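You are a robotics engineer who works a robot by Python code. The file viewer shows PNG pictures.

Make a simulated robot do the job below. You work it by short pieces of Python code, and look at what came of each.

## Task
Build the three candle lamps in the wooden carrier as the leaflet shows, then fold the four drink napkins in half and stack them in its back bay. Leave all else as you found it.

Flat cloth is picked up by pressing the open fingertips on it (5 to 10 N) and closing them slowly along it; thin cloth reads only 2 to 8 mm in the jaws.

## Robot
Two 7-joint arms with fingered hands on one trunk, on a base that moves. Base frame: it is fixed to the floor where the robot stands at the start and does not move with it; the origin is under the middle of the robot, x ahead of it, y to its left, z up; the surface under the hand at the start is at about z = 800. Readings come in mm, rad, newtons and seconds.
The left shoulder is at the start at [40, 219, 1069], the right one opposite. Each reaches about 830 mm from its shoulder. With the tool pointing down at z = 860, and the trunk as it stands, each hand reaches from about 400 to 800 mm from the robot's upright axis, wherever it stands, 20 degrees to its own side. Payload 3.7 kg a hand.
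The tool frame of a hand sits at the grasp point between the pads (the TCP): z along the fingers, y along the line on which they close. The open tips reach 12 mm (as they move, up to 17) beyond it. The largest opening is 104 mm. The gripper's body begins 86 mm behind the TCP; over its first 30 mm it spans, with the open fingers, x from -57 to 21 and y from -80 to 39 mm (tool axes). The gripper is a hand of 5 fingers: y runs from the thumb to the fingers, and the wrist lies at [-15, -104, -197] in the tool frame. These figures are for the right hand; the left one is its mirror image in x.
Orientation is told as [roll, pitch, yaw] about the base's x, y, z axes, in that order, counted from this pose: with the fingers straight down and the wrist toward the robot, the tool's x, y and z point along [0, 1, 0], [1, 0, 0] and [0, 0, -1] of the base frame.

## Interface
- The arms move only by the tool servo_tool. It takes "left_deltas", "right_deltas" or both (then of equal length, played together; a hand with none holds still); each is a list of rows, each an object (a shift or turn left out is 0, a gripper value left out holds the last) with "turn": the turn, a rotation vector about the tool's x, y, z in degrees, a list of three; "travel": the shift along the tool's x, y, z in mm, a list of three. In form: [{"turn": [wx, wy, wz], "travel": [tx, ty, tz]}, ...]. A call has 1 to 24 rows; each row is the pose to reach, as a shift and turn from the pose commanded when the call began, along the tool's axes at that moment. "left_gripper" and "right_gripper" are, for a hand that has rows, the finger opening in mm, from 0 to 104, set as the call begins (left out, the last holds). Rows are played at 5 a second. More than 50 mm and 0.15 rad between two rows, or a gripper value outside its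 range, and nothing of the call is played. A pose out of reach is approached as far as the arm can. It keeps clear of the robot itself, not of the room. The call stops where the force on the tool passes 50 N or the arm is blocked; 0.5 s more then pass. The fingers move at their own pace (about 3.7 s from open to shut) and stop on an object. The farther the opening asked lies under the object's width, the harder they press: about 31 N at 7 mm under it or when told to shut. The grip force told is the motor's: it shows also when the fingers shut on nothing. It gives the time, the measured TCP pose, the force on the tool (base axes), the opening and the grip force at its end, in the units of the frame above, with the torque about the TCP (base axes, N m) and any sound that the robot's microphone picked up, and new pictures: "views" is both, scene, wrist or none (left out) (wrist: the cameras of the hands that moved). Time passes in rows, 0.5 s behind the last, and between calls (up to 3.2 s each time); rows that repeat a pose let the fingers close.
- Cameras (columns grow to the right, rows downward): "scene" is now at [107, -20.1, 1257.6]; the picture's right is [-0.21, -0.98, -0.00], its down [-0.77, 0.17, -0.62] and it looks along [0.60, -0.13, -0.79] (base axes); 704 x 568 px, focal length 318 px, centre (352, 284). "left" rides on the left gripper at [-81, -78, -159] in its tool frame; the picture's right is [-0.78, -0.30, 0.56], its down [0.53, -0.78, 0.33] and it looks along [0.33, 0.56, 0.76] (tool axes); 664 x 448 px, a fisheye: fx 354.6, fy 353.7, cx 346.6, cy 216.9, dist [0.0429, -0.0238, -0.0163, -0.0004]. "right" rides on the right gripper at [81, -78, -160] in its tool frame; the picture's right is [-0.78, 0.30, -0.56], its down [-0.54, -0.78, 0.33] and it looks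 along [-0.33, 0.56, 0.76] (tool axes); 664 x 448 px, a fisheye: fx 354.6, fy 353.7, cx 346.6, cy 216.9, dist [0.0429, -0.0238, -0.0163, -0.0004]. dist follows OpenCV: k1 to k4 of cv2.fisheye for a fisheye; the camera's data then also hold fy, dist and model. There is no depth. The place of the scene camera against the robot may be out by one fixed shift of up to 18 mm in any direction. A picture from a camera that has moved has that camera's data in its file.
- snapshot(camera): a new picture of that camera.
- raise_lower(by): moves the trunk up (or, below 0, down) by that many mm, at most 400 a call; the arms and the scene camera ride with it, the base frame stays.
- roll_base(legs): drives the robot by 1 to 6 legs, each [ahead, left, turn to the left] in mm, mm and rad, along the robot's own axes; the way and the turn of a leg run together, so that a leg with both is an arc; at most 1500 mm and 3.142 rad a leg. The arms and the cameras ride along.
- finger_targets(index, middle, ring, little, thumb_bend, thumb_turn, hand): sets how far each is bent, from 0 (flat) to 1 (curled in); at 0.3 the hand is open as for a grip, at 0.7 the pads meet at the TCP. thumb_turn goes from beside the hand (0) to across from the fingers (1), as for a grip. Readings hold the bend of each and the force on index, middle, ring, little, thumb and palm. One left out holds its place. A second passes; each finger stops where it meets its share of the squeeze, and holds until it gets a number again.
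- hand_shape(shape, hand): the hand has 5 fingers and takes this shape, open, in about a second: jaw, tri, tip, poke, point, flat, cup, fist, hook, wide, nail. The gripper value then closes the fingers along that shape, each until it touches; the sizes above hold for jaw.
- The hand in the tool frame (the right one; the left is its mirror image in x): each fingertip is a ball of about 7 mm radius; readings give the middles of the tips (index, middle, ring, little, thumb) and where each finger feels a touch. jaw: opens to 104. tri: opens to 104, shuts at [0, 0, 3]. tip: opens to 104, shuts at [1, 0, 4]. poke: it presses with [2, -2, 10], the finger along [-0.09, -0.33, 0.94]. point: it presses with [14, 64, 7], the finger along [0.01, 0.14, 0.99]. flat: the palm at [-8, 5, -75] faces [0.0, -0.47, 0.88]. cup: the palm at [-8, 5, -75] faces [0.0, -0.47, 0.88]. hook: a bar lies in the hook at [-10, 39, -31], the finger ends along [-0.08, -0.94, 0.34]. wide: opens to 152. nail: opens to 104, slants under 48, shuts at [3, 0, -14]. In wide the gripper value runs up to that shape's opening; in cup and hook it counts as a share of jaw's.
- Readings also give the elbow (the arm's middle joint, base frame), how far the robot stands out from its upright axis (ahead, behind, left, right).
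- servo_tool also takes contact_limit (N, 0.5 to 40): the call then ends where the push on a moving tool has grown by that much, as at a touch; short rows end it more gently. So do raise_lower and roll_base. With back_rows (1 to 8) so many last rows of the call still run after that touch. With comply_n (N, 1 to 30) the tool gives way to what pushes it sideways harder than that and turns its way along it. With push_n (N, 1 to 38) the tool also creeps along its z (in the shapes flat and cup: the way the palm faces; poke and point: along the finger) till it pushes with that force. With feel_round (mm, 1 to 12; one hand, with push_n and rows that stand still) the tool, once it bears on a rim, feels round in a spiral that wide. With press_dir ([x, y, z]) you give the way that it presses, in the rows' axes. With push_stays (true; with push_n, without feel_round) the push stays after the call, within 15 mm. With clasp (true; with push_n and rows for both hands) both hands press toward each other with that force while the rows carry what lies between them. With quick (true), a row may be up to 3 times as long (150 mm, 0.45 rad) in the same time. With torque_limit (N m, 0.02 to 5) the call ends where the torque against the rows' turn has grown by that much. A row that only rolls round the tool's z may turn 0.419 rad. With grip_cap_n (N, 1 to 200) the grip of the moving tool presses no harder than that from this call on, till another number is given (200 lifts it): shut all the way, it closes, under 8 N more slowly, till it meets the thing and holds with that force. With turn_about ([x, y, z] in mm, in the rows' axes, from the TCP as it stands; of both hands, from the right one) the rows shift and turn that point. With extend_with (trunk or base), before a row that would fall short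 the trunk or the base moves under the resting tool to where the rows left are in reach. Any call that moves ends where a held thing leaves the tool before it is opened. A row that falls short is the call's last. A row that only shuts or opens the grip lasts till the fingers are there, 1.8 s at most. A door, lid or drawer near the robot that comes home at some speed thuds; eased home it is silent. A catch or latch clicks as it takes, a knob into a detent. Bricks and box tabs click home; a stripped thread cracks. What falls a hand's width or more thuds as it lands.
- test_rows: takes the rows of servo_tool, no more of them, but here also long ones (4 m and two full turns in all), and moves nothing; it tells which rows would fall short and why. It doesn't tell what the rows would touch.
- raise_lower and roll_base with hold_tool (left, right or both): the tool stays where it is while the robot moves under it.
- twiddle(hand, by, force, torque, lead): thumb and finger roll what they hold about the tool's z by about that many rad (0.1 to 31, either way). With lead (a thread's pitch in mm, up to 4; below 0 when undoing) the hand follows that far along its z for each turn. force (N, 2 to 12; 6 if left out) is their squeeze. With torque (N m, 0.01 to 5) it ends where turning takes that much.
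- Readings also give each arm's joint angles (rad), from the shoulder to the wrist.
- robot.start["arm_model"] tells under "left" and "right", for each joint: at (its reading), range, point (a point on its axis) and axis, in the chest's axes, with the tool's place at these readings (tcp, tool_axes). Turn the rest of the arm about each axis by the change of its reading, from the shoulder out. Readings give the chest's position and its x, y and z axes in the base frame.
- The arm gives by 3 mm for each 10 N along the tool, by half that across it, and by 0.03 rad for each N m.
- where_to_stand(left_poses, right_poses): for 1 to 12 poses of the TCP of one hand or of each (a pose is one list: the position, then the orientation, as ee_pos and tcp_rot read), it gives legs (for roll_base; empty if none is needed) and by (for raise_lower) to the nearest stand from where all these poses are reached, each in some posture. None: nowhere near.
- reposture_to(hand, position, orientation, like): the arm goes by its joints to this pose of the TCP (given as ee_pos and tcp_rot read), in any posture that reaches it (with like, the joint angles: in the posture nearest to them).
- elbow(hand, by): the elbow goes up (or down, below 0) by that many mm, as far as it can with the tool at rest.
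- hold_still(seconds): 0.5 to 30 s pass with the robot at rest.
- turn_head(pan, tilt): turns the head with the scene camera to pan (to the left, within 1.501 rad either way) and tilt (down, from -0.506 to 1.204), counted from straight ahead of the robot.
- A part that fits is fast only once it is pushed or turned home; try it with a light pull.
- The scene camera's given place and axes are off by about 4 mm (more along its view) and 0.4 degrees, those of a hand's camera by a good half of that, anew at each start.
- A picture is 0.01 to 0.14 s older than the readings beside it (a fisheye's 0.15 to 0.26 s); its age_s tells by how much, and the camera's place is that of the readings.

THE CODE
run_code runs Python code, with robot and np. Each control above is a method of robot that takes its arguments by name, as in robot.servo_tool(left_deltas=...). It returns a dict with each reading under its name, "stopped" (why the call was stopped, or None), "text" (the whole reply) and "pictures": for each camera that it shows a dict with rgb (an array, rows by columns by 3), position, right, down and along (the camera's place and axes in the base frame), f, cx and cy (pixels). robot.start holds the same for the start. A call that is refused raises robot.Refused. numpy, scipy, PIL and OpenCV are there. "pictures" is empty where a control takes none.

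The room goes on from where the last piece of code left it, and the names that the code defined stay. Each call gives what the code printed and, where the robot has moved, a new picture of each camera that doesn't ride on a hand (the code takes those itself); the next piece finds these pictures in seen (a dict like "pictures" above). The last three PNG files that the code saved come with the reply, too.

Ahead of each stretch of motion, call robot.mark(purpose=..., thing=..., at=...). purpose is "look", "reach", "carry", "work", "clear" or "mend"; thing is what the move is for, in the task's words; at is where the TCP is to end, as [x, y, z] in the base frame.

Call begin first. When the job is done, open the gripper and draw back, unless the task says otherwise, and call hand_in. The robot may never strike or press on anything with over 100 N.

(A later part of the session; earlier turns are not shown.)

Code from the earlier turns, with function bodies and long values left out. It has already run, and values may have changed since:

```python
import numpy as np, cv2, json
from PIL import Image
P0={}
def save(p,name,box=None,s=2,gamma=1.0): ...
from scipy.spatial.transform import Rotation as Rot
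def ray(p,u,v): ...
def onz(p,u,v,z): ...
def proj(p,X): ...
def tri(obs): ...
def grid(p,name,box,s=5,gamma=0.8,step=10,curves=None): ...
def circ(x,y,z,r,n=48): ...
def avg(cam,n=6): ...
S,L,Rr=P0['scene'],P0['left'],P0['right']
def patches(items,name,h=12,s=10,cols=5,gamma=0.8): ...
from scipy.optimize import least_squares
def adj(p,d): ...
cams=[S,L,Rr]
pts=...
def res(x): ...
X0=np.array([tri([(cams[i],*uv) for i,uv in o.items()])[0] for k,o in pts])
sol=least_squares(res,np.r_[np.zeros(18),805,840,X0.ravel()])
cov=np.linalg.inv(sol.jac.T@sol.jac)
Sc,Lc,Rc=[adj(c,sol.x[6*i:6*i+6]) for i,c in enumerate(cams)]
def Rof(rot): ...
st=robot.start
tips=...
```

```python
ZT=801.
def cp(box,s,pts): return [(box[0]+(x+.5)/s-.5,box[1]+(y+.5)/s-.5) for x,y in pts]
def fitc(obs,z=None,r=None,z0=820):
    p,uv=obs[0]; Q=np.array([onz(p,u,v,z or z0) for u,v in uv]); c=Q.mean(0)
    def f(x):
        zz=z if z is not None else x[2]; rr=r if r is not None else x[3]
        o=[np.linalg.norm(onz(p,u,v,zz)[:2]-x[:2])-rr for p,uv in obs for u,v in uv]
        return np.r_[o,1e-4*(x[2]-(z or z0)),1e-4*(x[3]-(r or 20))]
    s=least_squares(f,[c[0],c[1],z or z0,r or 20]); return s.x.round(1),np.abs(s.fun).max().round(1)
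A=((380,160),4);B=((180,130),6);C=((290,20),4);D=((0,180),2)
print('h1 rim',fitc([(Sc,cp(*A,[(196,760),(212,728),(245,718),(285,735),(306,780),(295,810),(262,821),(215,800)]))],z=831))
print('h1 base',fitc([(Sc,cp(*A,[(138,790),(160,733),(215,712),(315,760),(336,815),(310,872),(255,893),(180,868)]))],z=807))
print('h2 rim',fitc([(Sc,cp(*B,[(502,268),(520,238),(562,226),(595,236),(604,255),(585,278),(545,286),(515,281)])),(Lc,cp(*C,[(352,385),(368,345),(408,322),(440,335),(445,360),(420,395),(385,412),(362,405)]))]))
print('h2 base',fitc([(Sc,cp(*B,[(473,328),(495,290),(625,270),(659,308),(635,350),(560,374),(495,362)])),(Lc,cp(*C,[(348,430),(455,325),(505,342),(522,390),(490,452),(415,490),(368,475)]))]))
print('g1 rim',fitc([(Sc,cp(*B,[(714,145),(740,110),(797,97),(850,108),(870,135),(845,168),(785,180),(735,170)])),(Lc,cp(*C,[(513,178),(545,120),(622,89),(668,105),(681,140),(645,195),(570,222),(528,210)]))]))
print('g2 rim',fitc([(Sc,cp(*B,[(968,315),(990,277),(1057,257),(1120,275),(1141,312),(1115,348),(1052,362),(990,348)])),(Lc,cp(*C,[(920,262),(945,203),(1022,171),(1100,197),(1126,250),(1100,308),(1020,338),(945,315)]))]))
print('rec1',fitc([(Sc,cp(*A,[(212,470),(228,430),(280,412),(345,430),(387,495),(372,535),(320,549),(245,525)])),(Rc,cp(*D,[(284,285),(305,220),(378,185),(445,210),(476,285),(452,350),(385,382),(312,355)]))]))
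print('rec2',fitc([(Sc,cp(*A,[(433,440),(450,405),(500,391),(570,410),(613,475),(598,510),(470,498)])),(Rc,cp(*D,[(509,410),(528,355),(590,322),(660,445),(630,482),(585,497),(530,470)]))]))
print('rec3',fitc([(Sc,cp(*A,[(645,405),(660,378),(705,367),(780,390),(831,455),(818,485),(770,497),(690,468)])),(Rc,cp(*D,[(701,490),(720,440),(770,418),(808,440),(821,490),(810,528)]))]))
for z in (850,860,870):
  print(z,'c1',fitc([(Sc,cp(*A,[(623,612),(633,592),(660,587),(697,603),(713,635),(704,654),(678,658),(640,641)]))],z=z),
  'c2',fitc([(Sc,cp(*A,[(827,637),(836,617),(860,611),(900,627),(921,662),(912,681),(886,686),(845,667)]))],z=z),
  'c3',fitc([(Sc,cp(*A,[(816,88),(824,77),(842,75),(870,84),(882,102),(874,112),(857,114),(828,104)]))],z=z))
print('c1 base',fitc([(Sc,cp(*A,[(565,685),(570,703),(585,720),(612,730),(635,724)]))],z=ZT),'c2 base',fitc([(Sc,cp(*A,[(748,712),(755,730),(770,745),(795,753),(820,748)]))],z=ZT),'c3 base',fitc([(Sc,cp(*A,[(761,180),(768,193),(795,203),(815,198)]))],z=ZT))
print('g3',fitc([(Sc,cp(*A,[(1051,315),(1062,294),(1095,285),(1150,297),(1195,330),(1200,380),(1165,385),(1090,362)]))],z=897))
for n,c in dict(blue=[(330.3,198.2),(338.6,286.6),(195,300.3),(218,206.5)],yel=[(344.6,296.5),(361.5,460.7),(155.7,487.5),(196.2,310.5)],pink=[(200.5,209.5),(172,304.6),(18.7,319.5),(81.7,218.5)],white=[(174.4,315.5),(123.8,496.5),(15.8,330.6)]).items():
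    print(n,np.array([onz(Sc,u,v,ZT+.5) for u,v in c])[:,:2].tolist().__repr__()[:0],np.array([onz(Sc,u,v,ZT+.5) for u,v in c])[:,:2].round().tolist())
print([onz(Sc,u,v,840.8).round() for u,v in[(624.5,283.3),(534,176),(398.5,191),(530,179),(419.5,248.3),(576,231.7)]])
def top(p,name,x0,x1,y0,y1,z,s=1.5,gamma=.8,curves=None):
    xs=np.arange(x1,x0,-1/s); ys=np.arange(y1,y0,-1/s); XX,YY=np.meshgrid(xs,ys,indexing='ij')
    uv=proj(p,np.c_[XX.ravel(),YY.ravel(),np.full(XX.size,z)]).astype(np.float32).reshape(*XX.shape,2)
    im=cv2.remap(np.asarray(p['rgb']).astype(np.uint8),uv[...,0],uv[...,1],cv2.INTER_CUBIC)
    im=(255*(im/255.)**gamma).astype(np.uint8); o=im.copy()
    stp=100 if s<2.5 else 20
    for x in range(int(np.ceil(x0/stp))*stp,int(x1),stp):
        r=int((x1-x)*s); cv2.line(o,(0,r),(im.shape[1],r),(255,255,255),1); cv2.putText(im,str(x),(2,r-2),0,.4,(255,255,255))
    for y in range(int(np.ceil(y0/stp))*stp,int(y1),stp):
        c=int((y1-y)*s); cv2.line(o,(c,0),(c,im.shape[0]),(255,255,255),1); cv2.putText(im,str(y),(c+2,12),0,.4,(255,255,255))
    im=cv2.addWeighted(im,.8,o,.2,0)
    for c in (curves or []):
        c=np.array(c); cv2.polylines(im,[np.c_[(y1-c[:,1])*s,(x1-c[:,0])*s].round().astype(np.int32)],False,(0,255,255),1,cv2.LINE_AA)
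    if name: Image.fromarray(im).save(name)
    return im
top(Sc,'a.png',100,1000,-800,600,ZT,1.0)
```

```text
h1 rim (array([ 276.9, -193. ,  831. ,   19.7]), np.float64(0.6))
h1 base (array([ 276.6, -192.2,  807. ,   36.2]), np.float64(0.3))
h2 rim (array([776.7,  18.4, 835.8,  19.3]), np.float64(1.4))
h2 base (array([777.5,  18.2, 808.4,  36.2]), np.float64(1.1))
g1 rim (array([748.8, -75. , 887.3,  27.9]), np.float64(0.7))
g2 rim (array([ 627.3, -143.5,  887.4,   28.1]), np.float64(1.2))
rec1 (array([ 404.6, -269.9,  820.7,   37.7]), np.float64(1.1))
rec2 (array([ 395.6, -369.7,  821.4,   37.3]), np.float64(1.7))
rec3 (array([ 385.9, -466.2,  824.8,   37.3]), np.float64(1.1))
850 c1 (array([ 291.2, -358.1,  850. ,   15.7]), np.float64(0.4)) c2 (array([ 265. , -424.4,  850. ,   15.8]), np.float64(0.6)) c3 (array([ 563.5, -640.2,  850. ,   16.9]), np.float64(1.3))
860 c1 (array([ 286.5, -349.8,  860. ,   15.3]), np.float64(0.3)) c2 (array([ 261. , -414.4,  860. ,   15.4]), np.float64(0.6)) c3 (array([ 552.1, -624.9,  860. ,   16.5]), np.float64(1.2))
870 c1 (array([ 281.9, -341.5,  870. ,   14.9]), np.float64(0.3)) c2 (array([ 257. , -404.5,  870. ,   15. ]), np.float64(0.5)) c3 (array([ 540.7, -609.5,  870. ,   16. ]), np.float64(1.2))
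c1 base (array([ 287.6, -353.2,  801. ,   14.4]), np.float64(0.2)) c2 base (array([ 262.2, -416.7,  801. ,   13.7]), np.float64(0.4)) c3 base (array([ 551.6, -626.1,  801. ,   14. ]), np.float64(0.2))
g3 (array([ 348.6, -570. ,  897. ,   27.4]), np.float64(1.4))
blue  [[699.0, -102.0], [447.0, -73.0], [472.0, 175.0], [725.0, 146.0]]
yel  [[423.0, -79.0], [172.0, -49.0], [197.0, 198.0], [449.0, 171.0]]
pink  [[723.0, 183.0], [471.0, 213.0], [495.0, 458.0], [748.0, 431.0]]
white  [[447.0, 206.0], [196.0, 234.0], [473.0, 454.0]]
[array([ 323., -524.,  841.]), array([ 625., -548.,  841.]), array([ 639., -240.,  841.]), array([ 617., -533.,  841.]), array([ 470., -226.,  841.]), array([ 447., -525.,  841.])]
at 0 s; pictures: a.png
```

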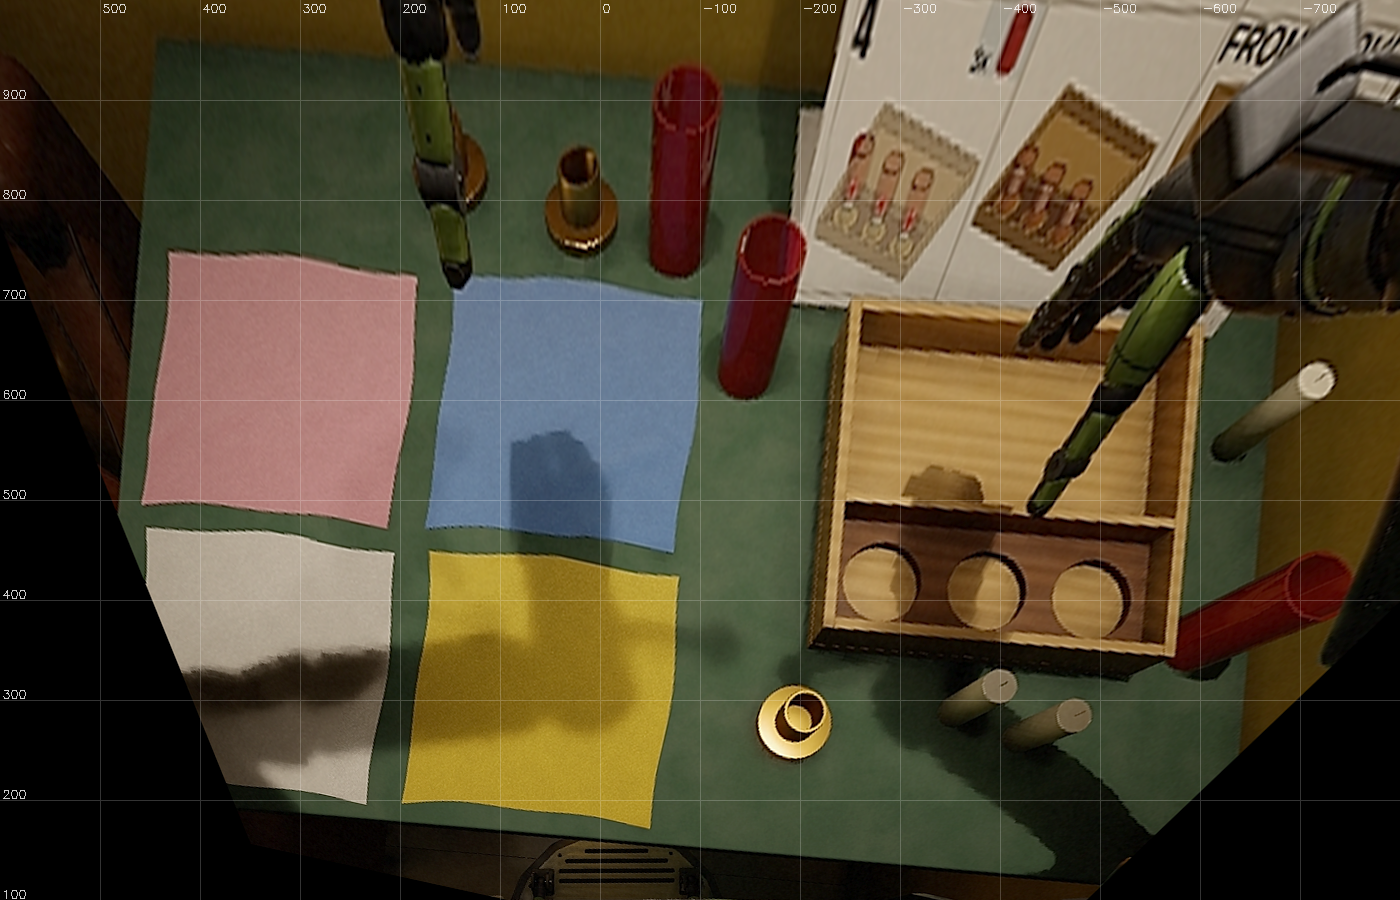

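```python
grid(Sc,'a.png',(0,0,704,568),2,gamma=.45,step=20)
print('h3 rim',fitc([(Lc,cp(*C,[(58,520),(72,485),(105,463),(128,472),(131,500),(112,530),(80,546),(63,538)]))],z=834))
print('h3 base',fitc([(Lc,cp(*C,[(160,459),(195,472),(212,510),(190,565),(150,600),(67,565)]))],z=807.5))
print('h2 rim',fitc([(Lc,cp(*C,[(352,385),(368,345),(408,322),(440,335),(445,360),(420,395),(385,412),(362,405)]))],z=834))
for nm,kw in dict(h1R=dict(right_poses=[[277,-192,825,0,0,0]]),h1R2=dict(right_poses=[[277,-192,825,0,0,.6]]),h1L=dict(left_poses=[[277,-192,825,0,0,-1.]]),h2L=dict(left_poses=[[777,18,825,0,0,-.3]]),h3L=dict(left_poses=[[818,150,825,0,0,0]]),
   r1L=dict(left_poses=[[405,-270,835,0,0,-.6]]),r2L=dict(left_poses=[[396,-370,835,0,0,-.8]]),r3R=dict(right_poses=[[387,-469,835,0,0,-.1]]),c3R=dict(right_poses=[[552,-626,845,0,0,-.1]]),c2R=dict(right_poses=[[262,-416,845,0,0,-.1]]),g3R=dict(right_poses=[[356,-586,865,0,0,-.1]])).items():
    r=robot.where_to_stand(**kw); print(nm,r['text'] if r else r)
```

```text
h3 rim (array([819. , 148.9, 834. ,  18.9]), np.float64(0.4))
h3 base (array([818.2, 148.2, 807.5,  36.1]), np.float64(1.2))
h2 rim (array([778.5,  19.3, 834. ,  19. ]), np.float64(0.6))
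h1R legs: [[-75.0, -75.0, 0.0]]
by: 0.0
h1R2 legs: [[-75.0, 0.0, 0.0]]
by: 0.0
h1L legs: []
by: 0.0
h2L legs: [[150.0, 75.0, 0.0], [0.0, 0.0, -0.262]]
by: 0.0
h3L legs: [[150.0, 75.0, 0.0], [0.0, 0.0, -0.262]]
by: 0.0
r1L legs: [[0.0, -75.0, 0.0]]
by: 0.0
r2L legs: [[75.0, -75.0, 0.0]]
by: 0.0
r3R legs: []
by: 0.0
c3R legs: [[75.0, -75.0, 0.0]]
by: 0.0
c2R legs: []
by: 0.0
g3R legs: []
by: 0.0
at 0 s; pictures: scene, a.png
```

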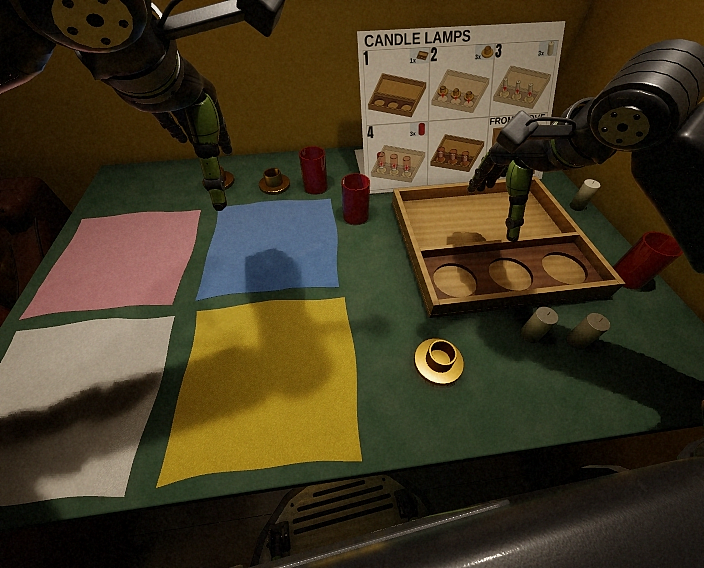

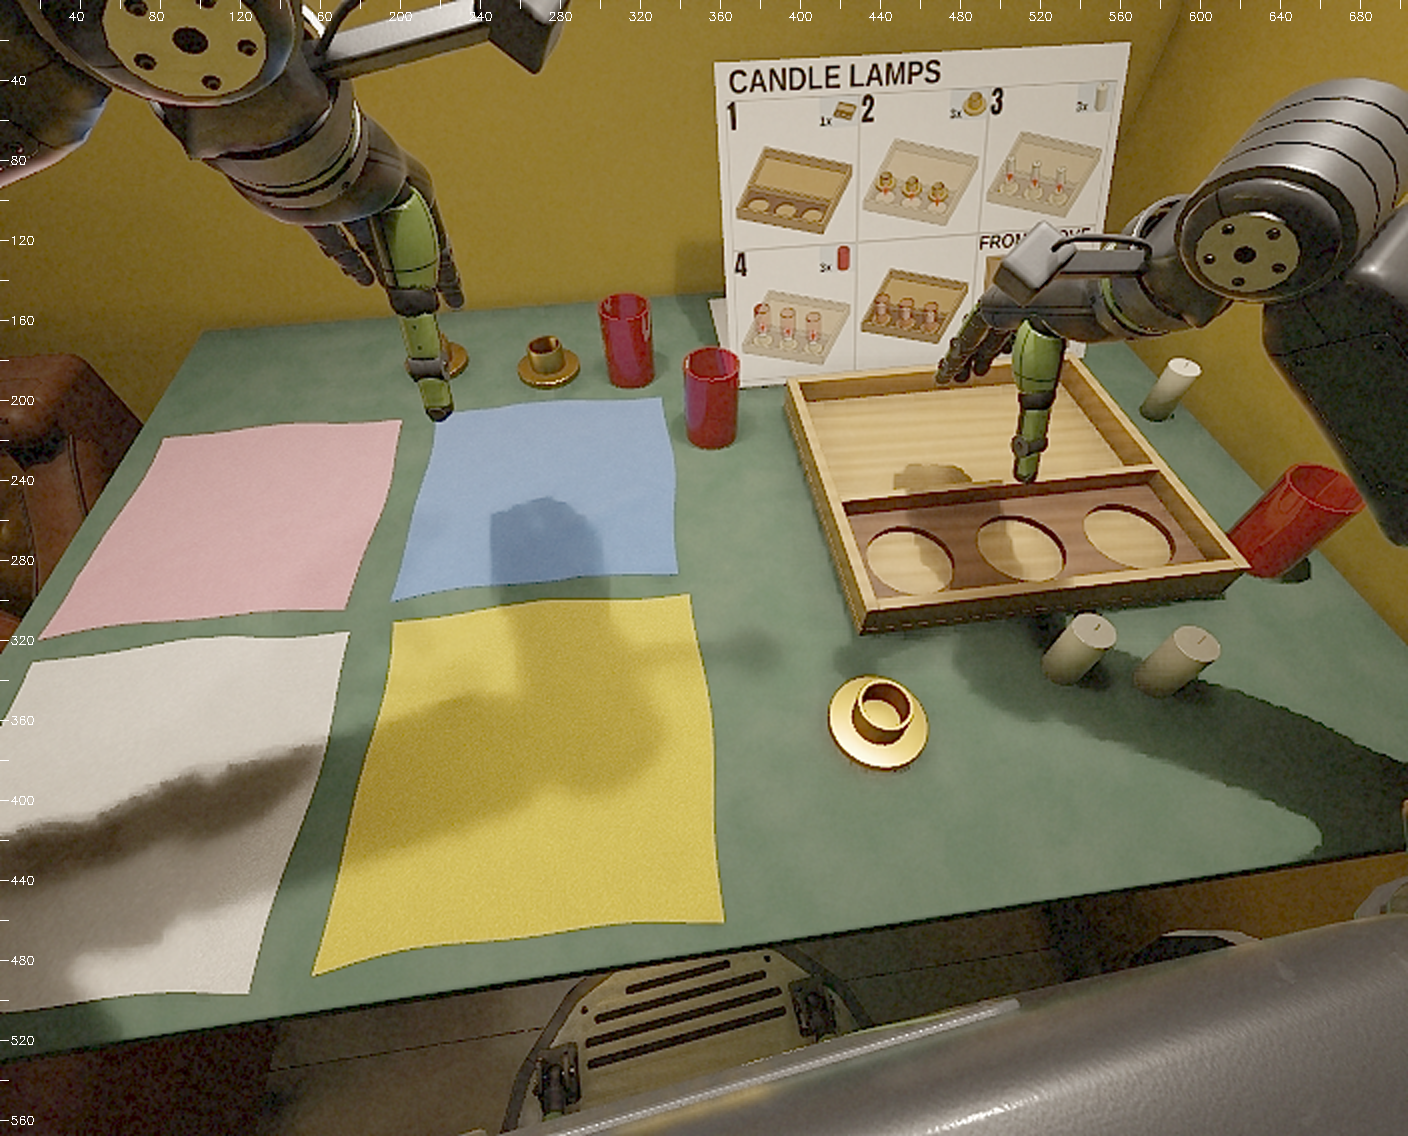

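```python
for p,uv in[(Sc,(588,5)),(Sc,(566,55)),(Rc,(575,163)),(Rc,(660,133))]:
    d=ray(p,*uv); print(p['position'][:2],d[:2]/np.linalg.norm(d[:2]))
def isect(a,b):
    M=np.c_[ray(*a)[:2],-ray(*b)[:2]]; t=np.linalg.solve(M,b[0]['position'][:2]-a[0]['position'][:2]); return a[0]['position'][:2]+t[0]*ray(*a)[:2]
print(isect((Sc,588,5),(Rc,660,133)),isect((Sc,566,55),(Rc,575,163)))
print([onz(Sc,u,v,0).round() for u,v in[(530,455),(545,480),(560,480)]])
grid(Sc,'a.png',(480,0,704,200),5,gamma=.5); grid(Rc,'b.png',(500,60,664,260),5,gamma=.5); grid(Sc,'c.png',(400,380,704,520),4,gamma=.45)
AM=robot.start['arm_model']
def fk(h,q):
    m=AM[h]; R=np.eye(3); t=np.zeros(3); pts=[]
    for i in range(7):
        a=np.array(m['axis'][i]);a=a/np.linalg.norm(a); p=np.array(m['point'][i]); pts.append(R@p+t)
        Ri=Rot.from_rotvec(a*(q[i]-m['at'][i])).as_matrix()
        t=t+R@(p-Ri@p); R=R@Ri
    return R@np.array(m['tcp'])+t, R@np.array(m['tool_axes']).T, np.array(pts)
for h in AM: print(fk(h,AM[h]['at']))
print(robot.test_rows(right_deltas=[{'travel':[125,-166,110]}])['text'])
```

```text
[105.56 -25.07] [ 0.74 -0.67]
[105.56 -25.07] [ 0.74 -0.67]
[ 362.98 -237.78] [ 0.75 -0.67]
[ 362.98 -237.78] [ 0.73 -0.69]
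[ 769.92 -621.05] [-2128.57  1980.83]
[array([ 180., -673.,    0.]), array([ 102., -681.,    0.]), array([  91., -730.,    0.])]
(array([481.9,  64.8, -38.1]), array([[-0.01,  1.  ,  0.01],
       [ 1.  ,  0.01, -0.01],
       [-0.01,  0.01, -1.  ]]), array([[ 38.4, 151.8,   0.5],
       [ 38.4, 220.3,   0.4],
       [119.3, 266.1,  20.8],
       [316.1, 355.8,  75. ],
       [348. , 270.8, 105.8],
       [376.4,  80.9, 158.5],
       [409.7,  80.7, 114.7]]))
(array([ 439.6, -315. , -130.7]), array([[-0.  ,  1.  ,  0.01],
       [ 1.  ,  0.  ,  0.  ],
       [ 0.  ,  0.01, -1.  ]]), array([[  38.4, -149.4,    0.8],
       [  38.4, -217.9,    0.9],
       [  69.1, -300.9,  -34.1],
       [ 158.2, -492. , -106.6],
       [ 224.5, -449.4,  -52.1],
       [ 333.2, -331. ,   65.4],
       [ 366.7, -330.8,   21.8]]))
right hand would fall short: row 1 (row 1: joint 4 at its end (1 is at the shoulder); short by 129.0 mm and 0.0 rad; the last pose is in reach with the trunk moved by 150.0 mm; with extend_with the robot looks for a place from which the rows are in reach)
right fingertips at the last pose, as now bent (base frame): [[334.0, -185.0, 823.0], [335.0, -202.0, 822.0], [335.0, -219.0, 826.0], [333.0, -234.0, 845.0], [217.0, -191.0, 823.0]]
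at 0 s; pictures: scene, a.png, b.png, c.png
```

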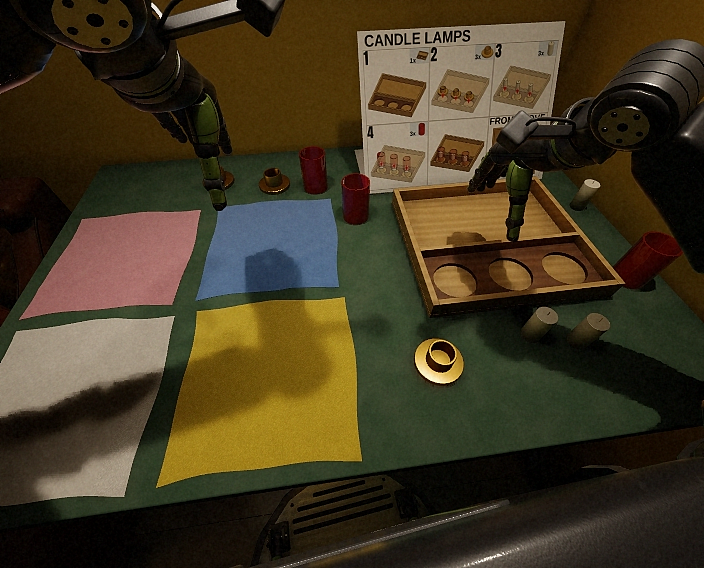

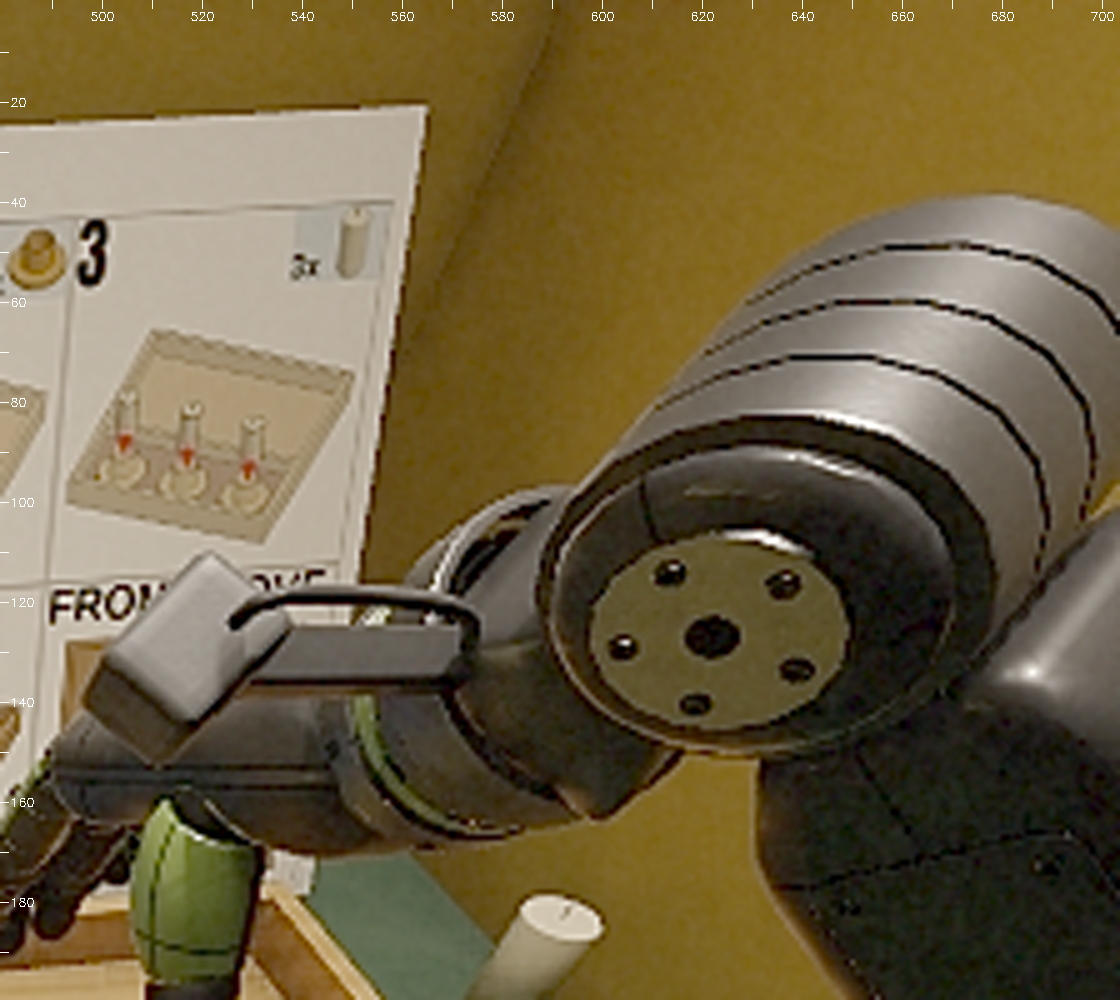

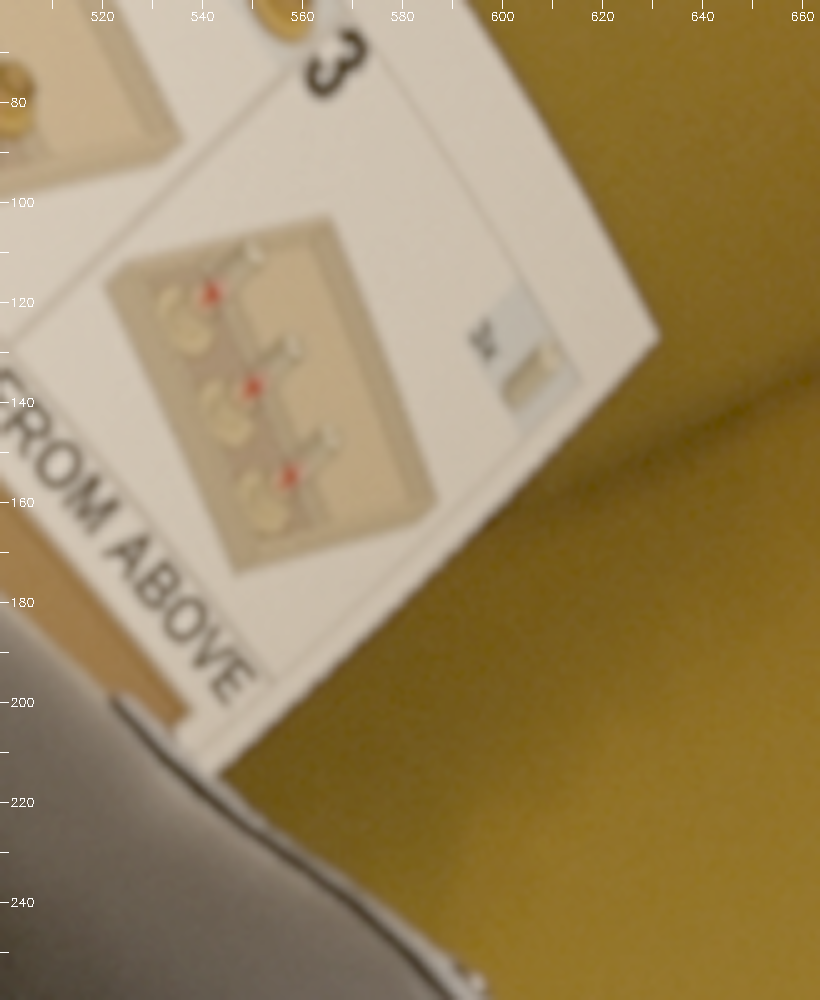

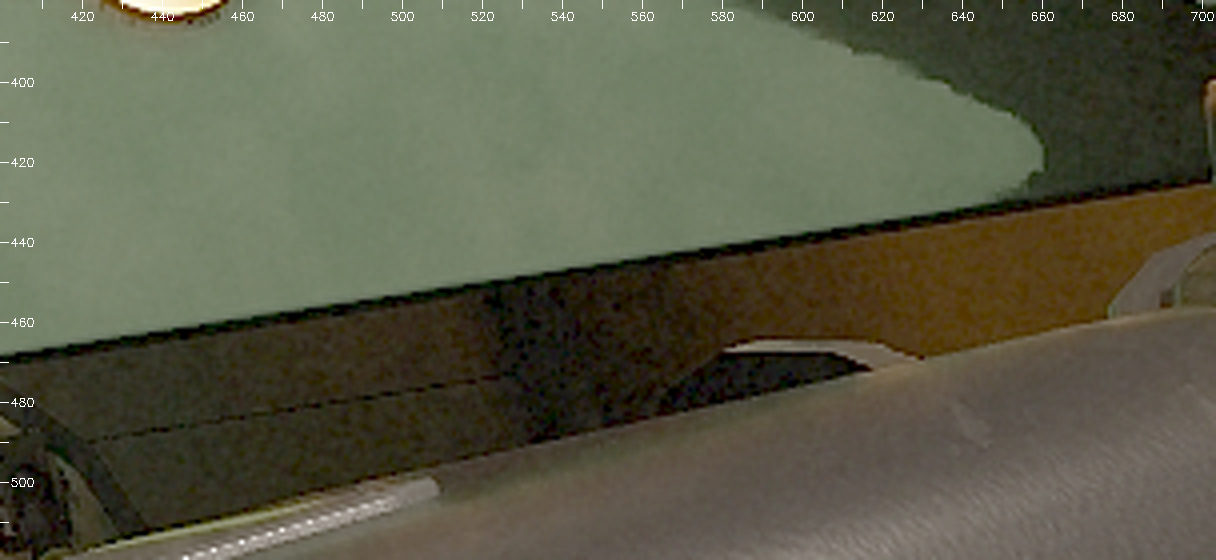

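```python
from scipy.interpolate import CubicSpline, PchipInterpolator
from scipy.spatial.transform import Slerp
ST=dict(robot.start)
def upd(r):
    for k,v in r.items():
        if k not in('pictures','text'): ST[k]=v
    return r
def pose(h): return np.array(ST[h+'_ee_pos'],float),Rof(ST[h+'_tcp_rot'])
RREF=np.array([[0,1,0],[1,0,0],[0,0,-1.]]).T
def ori(yaw=0,pitch=0,roll=0):
    # yaw about vertical, then pitch (neg: fingers point ahead) and roll (pos: top leans right) in the yawed frame
    return Rot.from_euler('z',yaw).as_matrix()@Rot.from_euler('y',pitch).as_matrix()@Rot.from_euler('x',roll).as_matrix()@RREF
def rpy(R): return Rot.from_matrix(R@RREF.T).as_euler('xyz')
def curve(p0,R0,wps):
    Ps=[p0]+[np.array(w[0],float) for w in wps]; Rs=[R0]
    for w in wps: Rs.append(Rs[-1] if len(w)<2 or w[1] is None else w[1])
    d=[max(np.linalg.norm(Ps[i+1]-Ps[i]),330*Rot.from_matrix(Rs[i].T@Rs[i+1]).magnitude(),1e-3) for i in range(len(wps))]
    s=np.r_[0,np.cumsum(d)]
    return s,PchipInterpolator(s,np.array(Ps)),Slerp(s,Rot.from_matrix(np.array(Rs)))
def ease(n,a=.22):
    t=(np.arange(n)+.5)/n; v=np.minimum(1,np.minimum(t/a,(1-t)/a)*.75+.25) if a>0 else np.ones(n); u=np.cumsum(v); return u/u[-1]
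def torows(h,poses,p0=None,R0=None):
    if p0 is None: p0,R0=pose(h)
    return [{'travel':(R0.T@(p-p0)).round(2).tolist(),'turn':np.degrees(Rot.from_matrix(R0.T@R).as_rotvec()).round(3).tolist()} for p,R in poses]
def sample(h,wps,n,a=.22):
    p0,R0=pose(h); s,f,g=curve(p0,R0,wps); u=np.clip(ease(n,a)*s[-1],0,s[-1])
    return [(f(x),g(x).as_matrix()) for x in u]
def okstep(h,ps,v):
    q=[pose(h)]+ps
    return all(np.linalg.norm(q[i+1][0]-q[i][0])<=v and Rot.from_matrix(q[i][1].T@q[i+1][1]).magnitude()<=.145 for i in range(len(ps)))
def plan(v=45,n=1,a=.22,**W):
    for k in range(n,80):
        P={h:sample(h,w,k,a) for h,w in W.items()}
        if all(okstep(h,P[h],v) for h in P): return P
def show(r=None,hs=('left','right')):
    if r is not None: print('stopped:',r.get('stopped'),'t',r.get('time'),r.get('sound',r.get('sounds','')))
    for h in hs: print(h,ST[h+'_ee_pos'],ST[h+'_tcp_rot'],'F',ST[h+'_force'],'w',ST[h+'_gripper_width'],'gf',ST[h+'_grip_force'],'ff',ST[h+'_finger forces'],'elb',ST[h+'_elbow'],'q',ST[h+'_joint angles'])
PIC={}
def play(P,test=False,hold=0,quiet=False,**kw):
    P={h:ps+[ps[-1]]*hold for h,ps in P.items()}
    n=len(next(iter(P.values()))); base={h:pose(h) for h in P}
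    if test:
        idx=list(range(n)) if n<=24 else np.linspace(0,n-1,24).round().astype(int)
        r=robot.test_rows(**{h+'_deltas':torows(h,[P[h][i] for i in idx]) for h in P}); print(n,'rows:',r['text']); return r
    k=int(np.ceil(n/24)); cuts=np.linspace(0,n,k+1).round().astype(int)
    for a,b in zip(cuts[:-1],cuts[1:]):
        kk=dict(kw)
        if b<n: kk.pop('views',None)
        r=upd(robot.servo_tool(**{h+'_deltas':torows(h,P[h][a:b],*base[h]) for h in P},**kk))
        base={h:P[h][b-1] for h in P}
        if r['stopped']: break
    PIC.update(r['pictures'])
    if not quiet: show(r,list(P))
    return r
def go(v=45,n=1,a=.22,left=None,right=None,**kw):
    W={h:w for h,w in(('left',left),('right',right)) if w is not None}
    return play(plan(v,n,a,**W),**kw)
def ik(h,p,R,stand=(0,0,0,1068.2),q0=None,w=.02):
    Rb=Rot.from_euler('z',stand[2]).as_matrix(); c=np.array([stand[0]+3.3,stand[1],stand[3]])
    pl=Rb.T@(np.array(p)-c); Rl=Rb.T@R; q0=np.array(ST[h+'_joint angles'] if q0 is None else q0); rg=np.array(AM[h]['range'])
    def f(q):
        a,b,_=fk(h,q); return np.r_[(a-pl),200*Rot.from_matrix(Rl.T@b).as_rotvec(),w*10*(q-q0)]
    s=least_squares(f,np.clip(q0,rg[:,0]+.06,rg[:,1]-.06),bounds=(rg[:,0]+.05,rg[:,1]-.05))
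    pts=fk(h,s.x)[2]@Rb.T+c
    return dict(err=round(float(np.linalg.norm(s.fun[:6])),1),q=s.x.round(2),elbow=pts[3].round(),wrist=pts[5].round())
H1=np.array([276.7,-192.5]);H2=np.array([778,18.7]);H3=np.array([818.6,148.5])
REC=[np.array([404.6,-269.9]),np.array([395.8,-369.5]),np.array([387,-469.])]
for yaw in(.6,.9,1.2,1.5):
    print(yaw,ik('right',[*H1,830],ori(yaw)),ik('right',[*H1,890],ori(yaw))['err'])
    go(right=[([*H1,890],ori(yaw)),([*H1,830],)],test=True)
for stand in[(30,0,-.35,1068),(30,0,-.25,1068),(0,0,-.35,1068)]:
  print(stand)
  for nm,p,y in[('h3',[*H3,830],0),('h3',[*H3,900],0),('h2',[*H2,830],-.25),('r1',[*REC[0],842],-.9),('r2',[*REC[1],842],-1.0),('g1',[749,-75,880],-.4)]: print(nm,ik('left',p,ori(y),stand))
```

```text
0.6 {'err': 50.0, 'q': array([ 2.26,  1.37, -2.52,  2.46,  1.32, -0.73,  0.48]), 'elbow': array([ 109., -526., 1104.]), 'wrist': array([ 267., -292., 1025.])} 51.2
11 rows: right hand would fall short: row 4, 5, 6, 7, 8, 9, 10, 11 (row 4: joint 4 at its end (1 is at the shoulder); short by 21.0 mm and 0.052 rad; the last pose is in reach with the trunk moved by 150.0 mm; with extend_with the robot looks for a place from which the rows are in reach)
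right fingertips at the last pose, as now bent (base frame): [[320.0, -154.0, 828.0], [331.0, -167.0, 827.0], [340.0, -181.0, 831.0], [347.0, -195.0, 850.0], [227.0, -225.0, 829.0]]
0.9 {'err': 29.5, 'q': array([ 2.26,  1.43, -2.52,  2.46,  1.5 , -0.71,  0.05]), 'elbow': array([  94., -531., 1092.]), 'wrist': array([ 264., -301., 1023.])} 31.6
10 rows: right hand would fall short: row 4, 5, 6, 7, 8, 9, 10 (row 4: joint 4 at its end (1 is at the shoulder); short by 17.0 mm and 0.052 rad; the last pose is in reach with the trunk moved by 100.0 mm; with extend_with the robot looks for a place from which the rows are in reach)
right fingertips at the last pose, as now bent (base frame): [[307.0, -142.0, 828.0], [321.0, -152.0, 827.0], [334.0, -163.0, 831.0], [345.0, -174.0, 850.0], [239.0, -238.0, 829.0]]
1.2 {'err': 8.6, 'q': array([ 2.27,  1.42, -2.52,  2.46,  1.66, -0.72, -0.32]), 'elbow': array([  96., -530., 1094.]), 'wrist': array([ 265., -300., 1025.])} 10.7
12 rows: right hand would fall short: row 6, 7, 8, 9, 10 (row 6: joint 4 at its end (1 is at the shoulder); short by 26.0 mm and 0.14 rad; another posture of the arm reaches the last pose; with extend_with the robot looks for a place from which the rows are in reach)
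right fingertips at the last pose, as now bent (base frame): [[291.0, -135.0, 828.0], [307.0, -141.0, 827.0], [323.0, -147.0, 831.0], [336.0, -154.0, 850.0], [254.0, -247.0, 829.0]]
1.5 {'err': 0.0, 'q': array([ 0.18,  0.93, -0.08,  2.4 ,  1.58, -1.58, -0.58]), 'elbow': array([  95., -470.,  884.]), 'wrist': array([ 284., -298., 1027.])} 0.0
14 rows: every row is in reach
right fingertips at the last pose, as now bent (base frame): [[274.0, -133.0, 828.0], [291.0, -134.0, 827.0], [308.0, -135.0, 831.0], [323.0, -138.0, 850.0], [271.0, -250.0, 829.0]]
(30, 0, -0.35, 1068)
h3 {'err': 0.0, 'q': array([ 1.45,  0.71, -1.46,  0.86,  1.12, -0.98,  0.61]), 'elbow': array([ 448.,  286., 1040.]), 'wrist': array([ 714.,  163., 1027.])}
h3 {'err': 0.0, 'q': array([ 1.56,  0.71, -1.43,  0.86,  1.15, -1.11,  0.56]), 'elbow': array([ 449.,  286., 1069.]), 'wrist': array([ 714.,  163., 1097.])}
h2 {'err': 0.0, 'q': array([ 1.45,  0.58, -1.48,  1.01,  1.11, -1.  ,  0.63]), 'elbow': array([ 457.,  248., 1037.]), 'wrist': array([ 681.,   59., 1027.])}
r1 {'err': 0.0, 'q': array([ 1.5 ,  0.11, -1.59,  1.73,  0.91, -1.27,  1.17]), 'elbow': array([ 447.,   99., 1045.]), 'wrist': array([ 351., -179., 1039.])}
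r2 {'err': 0.0, 'q': array([ 1.5 , -0.19, -1.59,  1.29,  0.99, -1.13,  0.95]), 'elbow': array([ 407.,   15., 1047.]), 'wrist': array([ 352., -274., 1039.])}
g1 {'err': 0.0, 'q': array([ 1.53,  0.42, -1.45,  0.98,  1.14, -1.08,  0.58]), 'elbow': array([ 463.,  197., 1059.]), 'wrist': array([ 659.,  -21., 1077.])}
(30, 0, -0.25, 1068)
h3 {'err': 0.0, 'q': array([ 1.46,  0.48, -1.44,  0.64,  1.15, -0.95,  0.5 ]), 'elbow': array([ 437.,  259., 1039.]), 'wrist': array([ 714.,  163., 1027.])}
h3 {'err': 0.0, 'q': array([ 1.57,  0.49, -1.41,  0.65,  1.17, -1.08,  0.46]), 'elbow': array([ 438.,  260., 1072.]), 'wrist': array([ 714.,  163., 1097.])}
h2 {'err': 0.0, 'q': array([ 1.45,  0.39, -1.46,  0.82,  1.14, -0.97,  0.53]), 'elbow': array([ 440.,  228., 1036.]), 'wrist': array([ 681.,   59., 1027.])}
r1 {'err': 0.0, 'q': array([ 1.5 , -0.  , -1.59,  1.64,  0.93, -1.22,  1.1 ]), 'elbow': array([ 426.,  105., 1045.]), 'wrist': array([ 351., -179., 1039.])}
r2 {'err': 0.0, 'q': array([ 1.5 , -0.31, -1.59,  1.18,  1.03, -1.09,  0.86]), 'elbow': array([ 382.,   18., 1046.]), 'wrist': array([ 352., -274., 1039.])}
g1 {'err': 0.0, 'q': array([ 1.53,  0.22, -1.43,  0.79,  1.17, -1.05,  0.47]), 'elbow': array([ 442.,  176., 1059.]), 'wrist': array([ 659.,  -21., 1077.])}
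(0, 0, -0.35, 1068)
h3 {'err': 0.0, 'q': array([ 1.46,  0.53, -1.4 ,  0.49,  1.19, -0.93,  0.38]), 'elbow': array([ 429.,  232., 1040.]), 'wrist': array([ 714.,  163., 1027.])}
h3 {'err': 0.0, 'q': array([ 1.57,  0.54, -1.39,  0.51,  1.2 , -1.05,  0.36]), 'elbow': array([ 430.,  234., 1073.]), 'wrist': array([ 714.,  163., 1097.])}
h2 {'err': 0.0, 'q': array([ 1.45,  0.47, -1.43,  0.75,  1.17, -0.95,  0.46]), 'elbow': array([ 431.,  213., 1036.]), 'wrist': array([ 681.,   59., 1027.])}
r1 {'err': 0.0, 'q': array([ 1.49,  0.13, -1.58,  1.66,  0.93, -1.22,  1.08]), 'elbow': array([ 420.,  107., 1044.]), 'wrist': array([ 351., -179., 1039.])}
r2 {'err': 0.0, 'q': array([ 1.49, -0.17, -1.57,  1.21,  1.03, -1.09,  0.85]), 'elbow': array([ 379.,   19., 1045.]), 'wrist': array([ 352., -274., 1039.])}
g1 {'err': 0.0, 'q': array([ 1.53,  0.32, -1.41,  0.73,  1.19, -1.04,  0.41]), 'elbow': array([ 431.,  164., 1059.]), 'wrist': array([ 659.,  -21., 1077.])}
at 0 s; pictures: scene
```

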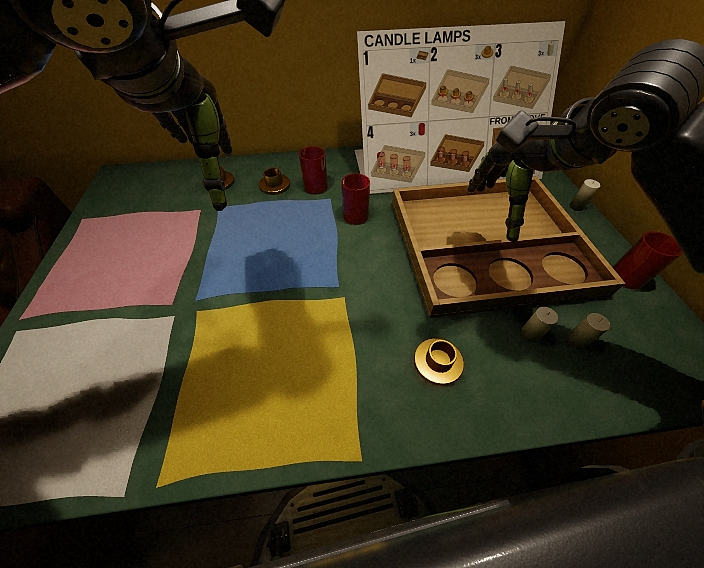

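```python
for stand in[(10,0,-.38,1068),(10,0,-.38,1130)]:
  print(stand)
  for nm,p,y in[('h3',[*H3,830],0),('h3',[*H3,900],0),('r1',[*REC[0],842],-.9),('r2',[*REC[1],842],-1.0)]: print('L',nm,ik('left',p,ori(y),stand))
  for nm,p,R in[('h1',[*H1,830],ori(.6)),('h1',[*H1,830],ori(.9)),('h1',[*H1,890],ori(.9)),('r3',[*REC[2],842],ori(-.09)),('r3',[*REC[2],842],ori(.4)),('r2',[*REC[1],870],ori(-.09)),('r1',[*REC[0],870],ori(-.09)),('c1',[287,-352,850],ori(.3)),('c1',[287,-352,850],ori(-.09)),('c2',[262,-416,850],ori(-.09)),('c3',[552,-626,850],ori(-.5,0,-.2)),('g3',[356,-586,870],ori(-.5)),('g2',[627,-143,870],ori(.2))]: print('R',nm,ik('right',p,R,stand))
```

```text
(10, 0, -0.38, 1068)
L h3 {'err': 0.0, 'q': array([ 1.45,  0.67, -1.43,  0.72,  1.16, -0.96,  0.52]), 'elbow': array([ 439.,  264., 1039.]), 'wrist': array([ 714.,  163., 1027.])}
L h3 {'err': 0.0, 'q': array([ 1.57,  0.68, -1.41,  0.72,  1.17, -1.09,  0.48]), 'elbow': array([ 440.,  264., 1070.]), 'wrist': array([ 714.,  163., 1097.])}
L r1 {'err': 0.0, 'q': array([ 1.49,  0.16, -1.58,  1.71,  0.92, -1.25,  1.13]), 'elbow': array([ 435.,  102., 1044.]), 'wrist': array([ 351., -179., 1039.])}
L r2 {'err': 0.0, 'q': array([ 1.5 , -0.14, -1.58,  1.27,  1.01, -1.12,  0.91]), 'elbow': array([ 396.,   17., 1046.]), 'wrist': array([ 352., -274., 1039.])}
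R h1 {'err': 1.7, 'q': array([ 0.89,  0.87, -1.01,  2.46,  1.03, -1.31,  0.44]), 'elbow': array([  45., -497.,  940.]), 'wrist': array([ 201., -265., 1027.])}
R h1 {'err': 0.0, 'q': array([ 0.62,  0.7 , -0.65,  2.37,  1.2 , -1.5 , -0.05]), 'elbow': array([  43., -456.,  874.]), 'wrist': array([ 224., -284., 1027.])}
R h1 {'err': 0.0, 'q': array([ 0.78,  0.64, -0.58,  2.38,  1.35, -1.65,  0.06]), 'elbow': array([  84., -457.,  896.]), 'wrist': array([ 224., -284., 1087.])}
R r3 {'err': 0.0, 'q': array([ 0.68,  0.88, -0.43,  1.82,  0.97, -1.39,  0.21]), 'elbow': array([  15., -493.,  919.]), 'wrist': array([ 282., -475., 1039.])}
R r3 {'err': 0.0, 'q': array([ 0.72,  0.82, -0.35,  1.62,  1.27, -1.46, -0.42]), 'elbow': array([  33., -487.,  915.]), 'wrist': array([ 297., -524., 1039.])}
R r2 {'err': 0.0, 'q': array([ 0.8 ,  0.74, -0.55,  2.02,  0.86, -1.59,  0.48]), 'elbow': array([  62., -477.,  913.]), 'wrist': array([ 290., -375., 1067.])}
R r1 {'err': 0.0, 'q': array([ 0.87,  0.53, -0.73,  2.11,  0.7 , -1.74,  0.7 ]), 'elbow': array([ 121., -439.,  901.]), 'wrist': array([ 299., -275., 1067.])}
R c1 {'err': 0.0, 'q': array([ 0.41,  1.04, -0.27,  2.29,  1.2 , -1.38,  0.15]), 'elbow': array([ -55., -499.,  924.]), 'wrist': array([ 192., -397., 1047.])}
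R c1 {'err': 0.0, 'q': array([ 0.46,  1.01, -0.37,  2.41,  0.92, -1.52,  0.63]), 'elbow': array([ -43., -498.,  921.]), 'wrist': array([ 182., -358., 1047.])}
R c2 {'err': 0.0, 'q': array([ 0.12,  1.05,  0.06,  2.33,  1.05, -1.46,  0.37]), 'elbow': array([ -97., -487.,  916.]), 'wrist': array([ 157., -422., 1047.])}
R c3 {'err': 0.0, 'q': array([ 1.4 ,  0.33, -0.73,  0.36,  0.57, -1.03,  0.03]), 'elbow': array([ 216., -413., 1032.]), 'wrist': array([ 472., -555., 1046.])}
R g3 {'err': 0.0, 'q': array([ 0.71,  1.  , -0.35,  1.66,  0.9 , -1.42,  0.38]), 'elbow': array([  -7., -509.,  947.]), 'wrist': array([ 257., -549., 1067.])}
R g2 {'err': 0.0, 'q': array([ 1.24, -0.12, -0.85,  0.95,  0.68, -1.29,  0.22]), 'elbow': array([ 267., -279.,  979.]), 'wrist': array([ 528., -178., 1067.])}
(10, 0, -0.38, 1130)
L h3 {'err': 0.0, 'q': array([ 1.34,  0.62, -1.44,  0.62,  1.16, -0.83,  0.51]), 'elbow': array([ 437.,  250., 1073.]), 'wrist': array([ 714.,  163., 1027.])}
L h3 {'err': 0.0, 'q': array([ 1.46,  0.68, -1.43,  0.72,  1.16, -0.97,  0.52]), 'elbow': array([ 439.,  265., 1105.]), 'wrist': array([ 714.,  163., 1097.])}
L r1 {'err': 0.0, 'q': array([ 1.39,  0.15, -1.66,  1.67,  0.79, -1.16,  1.17]), 'elbow': array([ 430.,  102., 1072.]), 'wrist': array([ 351., -179., 1039.])}
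L r2 {'err': 0.0, 'q': array([ 1.39, -0.15, -1.65,  1.23,  0.91, -1.03,  0.94]), 'elbow': array([ 390.,   15., 1074.]), 'wrist': array([ 352., -274., 1039.])}
R h1 {'err': 0.0, 'q': array([ 0.44,  0.75, -0.78,  2.41,  0.81, -1.36,  0.2 ]), 'elbow': array([   1., -451.,  918.]), 'wrist': array([ 199., -264., 1027.])}
R h1 {'err': 0.0, 'q': array([ 0.47,  0.74, -0.73,  2.31,  1.07, -1.34, -0.17]), 'elbow': array([   8., -452.,  922.]), 'wrist': array([ 224., -284., 1027.])}
R h1 {'err': 0.0, 'q': array([ 0.61,  0.7 , -0.65,  2.37,  1.2 , -1.5 , -0.06]), 'elbow': array([  41., -456.,  935.]), 'wrist': array([ 224., -284., 1087.])}
R r3 {'err': 0.0, 'q': array([ 0.56,  0.87, -0.46,  1.78,  0.91, -1.24,  0.19]), 'elbow': array([  -1., -484.,  962.]), 'wrist': array([ 282., -475., 1039.])}
R r3 {'err': 0.0, 'q': array([ 0.61,  0.8 , -0.37,  1.58,  1.24, -1.33, -0.49]), 'elbow': array([  19., -478.,  957.]), 'wrist': array([ 297., -524., 1039.])}
R r2 {'err': 0.0, 'q': array([ 0.65,  0.75, -0.58,  2.  ,  0.76, -1.44,  0.46]), 'elbow': array([  38., -469.,  951.]), 'wrist': array([ 290., -375., 1067.])}
R r1 {'err': 0.0, 'q': array([ 0.72,  0.55, -0.76,  2.09,  0.57, -1.6 ,  0.67]), 'elbow': array([  91., -432.,  932.]), 'wrist': array([ 299., -275., 1067.])}
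R c1 {'err': 0.0, 'q': array([ 0.26,  1.06, -0.36,  2.25,  1.08, -1.18,  0.11]), 'elbow': array([ -78., -493.,  981.]), 'wrist': array([ 192., -397., 1047.])}
R c1 {'err': 0.0, 'q': array([ 0.28,  1.02, -0.43,  2.36,  0.74, -1.34,  0.62]), 'elbow': array([ -70., -487.,  968.]), 'wrist': array([ 182., -358., 1047.])}
R c2 {'err': 0.0, 'q': array([-0.04,  1.06, -0.02,  2.28,  0.91, -1.24,  0.36]), 'elbow': array([-122., -479.,  975.]), 'wrist': array([ 157., -422., 1047.])}
R c3 {'err': 1.0, 'q': array([ 1.38,  0.25, -0.68,  0.13,  0.53, -0.83, -0.04]), 'elbow': array([ 230., -392., 1087.]), 'wrist': array([ 471., -554., 1046.])}
R g3 {'err': 0.0, 'q': array([ 0.58,  0.98, -0.36,  1.64,  0.84, -1.27,  0.39]), 'elbow': array([ -21., -501.,  989.]), 'wrist': array([ 257., -549., 1067.])}
R g2 {'err': 0.0, 'q': array([ 1.14, -0.12, -0.87,  0.92,  0.63, -1.18,  0.2 ]), 'elbow': array([ 256., -276., 1011.]), 'wrist': array([ 528., -178., 1067.])}
at 0 s; pictures: none, as the robot has not moved
```

```python
robot.mark(purpose='reach',thing='candle holder',at=[277,-192,830])
r=upd(robot.raise_lower(by=45)); print(r['stopped'])
r=upd(robot.roll_base(legs=[[20,0,-.35]])); print(r['text'])
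r=upd(robot.hand_shape(shape='tri',hand='right')); print(ST['right_fingertips'],ST['right_bend'])
p=robot.snapshot(camera='right')['pictures']['right']; save(p,'a.png',None,2,.7)
```

```text
None
time: 2.8
left_ee_pos: [496.1, -111.8, 1073.9]
left_tcp_rot: [-0.005, -0.002, -0.348]
left_force: [-0.3, -0.4, 0.5]
left_wrist_torque: [0.07, -0.02, 0.04]
left_gripper_width: 103.6
left_grip_force: 0.1
left_shape: jaw
left_bend: [0.3, 0.3, 0.3, 0.3, 0.3, 0.97]
left_finger forces: [0.0, 0.0, 0.1, 0.0, 0.1, 0.0]
left_fingertips: [[-5.8, 58.1, 2.5], [11.4, 59.1, 4.1], [27.8, 59.8, 0.0], [42.9, 58.3, -19.3], [-0.6, -59.4, 1.5]]
left_joint angles: [1.82, 0.501, -1.337, 1.852, 1.244, -1.695, 1.299]
left_elbow: [440.0, 219.0, 1187.8]
right_ee_pos: [325.0, -453.2, 980.1]
right_tcp_rot: [0.007, -0.007, -0.351]
right_force: [-0.2, -0.1, 0.0]
right_wrist_torque: [0.02, -0.02, 0.01]
right_gripper_width: 103.6
right_grip_force: 0.1
right_shape: jaw
right_bend: [0.3, 0.3, 0.3, 0.3, 0.3, 0.97]
right_finger forces: [0.0, 0.0, 0.0, 0.0, 0.1, 0.0]
right_fingertips: [[5.8, 58.4, 3.1], [-10.5, 58.5, 3.7], [-27.0, 59.1, -0.4], [-42.9, 57.0, -20.0], [0.0, -58.7, 2.4]]
right_joint angles: [0.724, 1.059, -0.267, 2.164, 1.052, -1.705, 0.648]
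right_elbow: [-1.0, -521.2, 1006.0]
trunk travel left (down, up): [-350.0, 122.0]
robot x, y, heading: [21.2, -3.5, -0.352]
stands out: [560.0, 370.0, 420.0, 570.0]
chest position: [20.8, -4.8, 1111.9]
chest axes: [[0.9382, -0.346, -0.0014], [0.346, 0.9382, 0.0009], [0.001, -0.0013, 1.0]]
head pan, tilt: [-0.216, 0.906]
[[8.9, 57.9, 3.3], [-9.1, 58.7, 3.8], [-24.4, -6.2, -53.2], [-35.3, -9.2, -57.7], [0.0, -58.7, 2.4]] [0.31, 0.3, 0.93, 0.93, 0.3, 0.97]
at 4 s; pictures: scene, a.png
```

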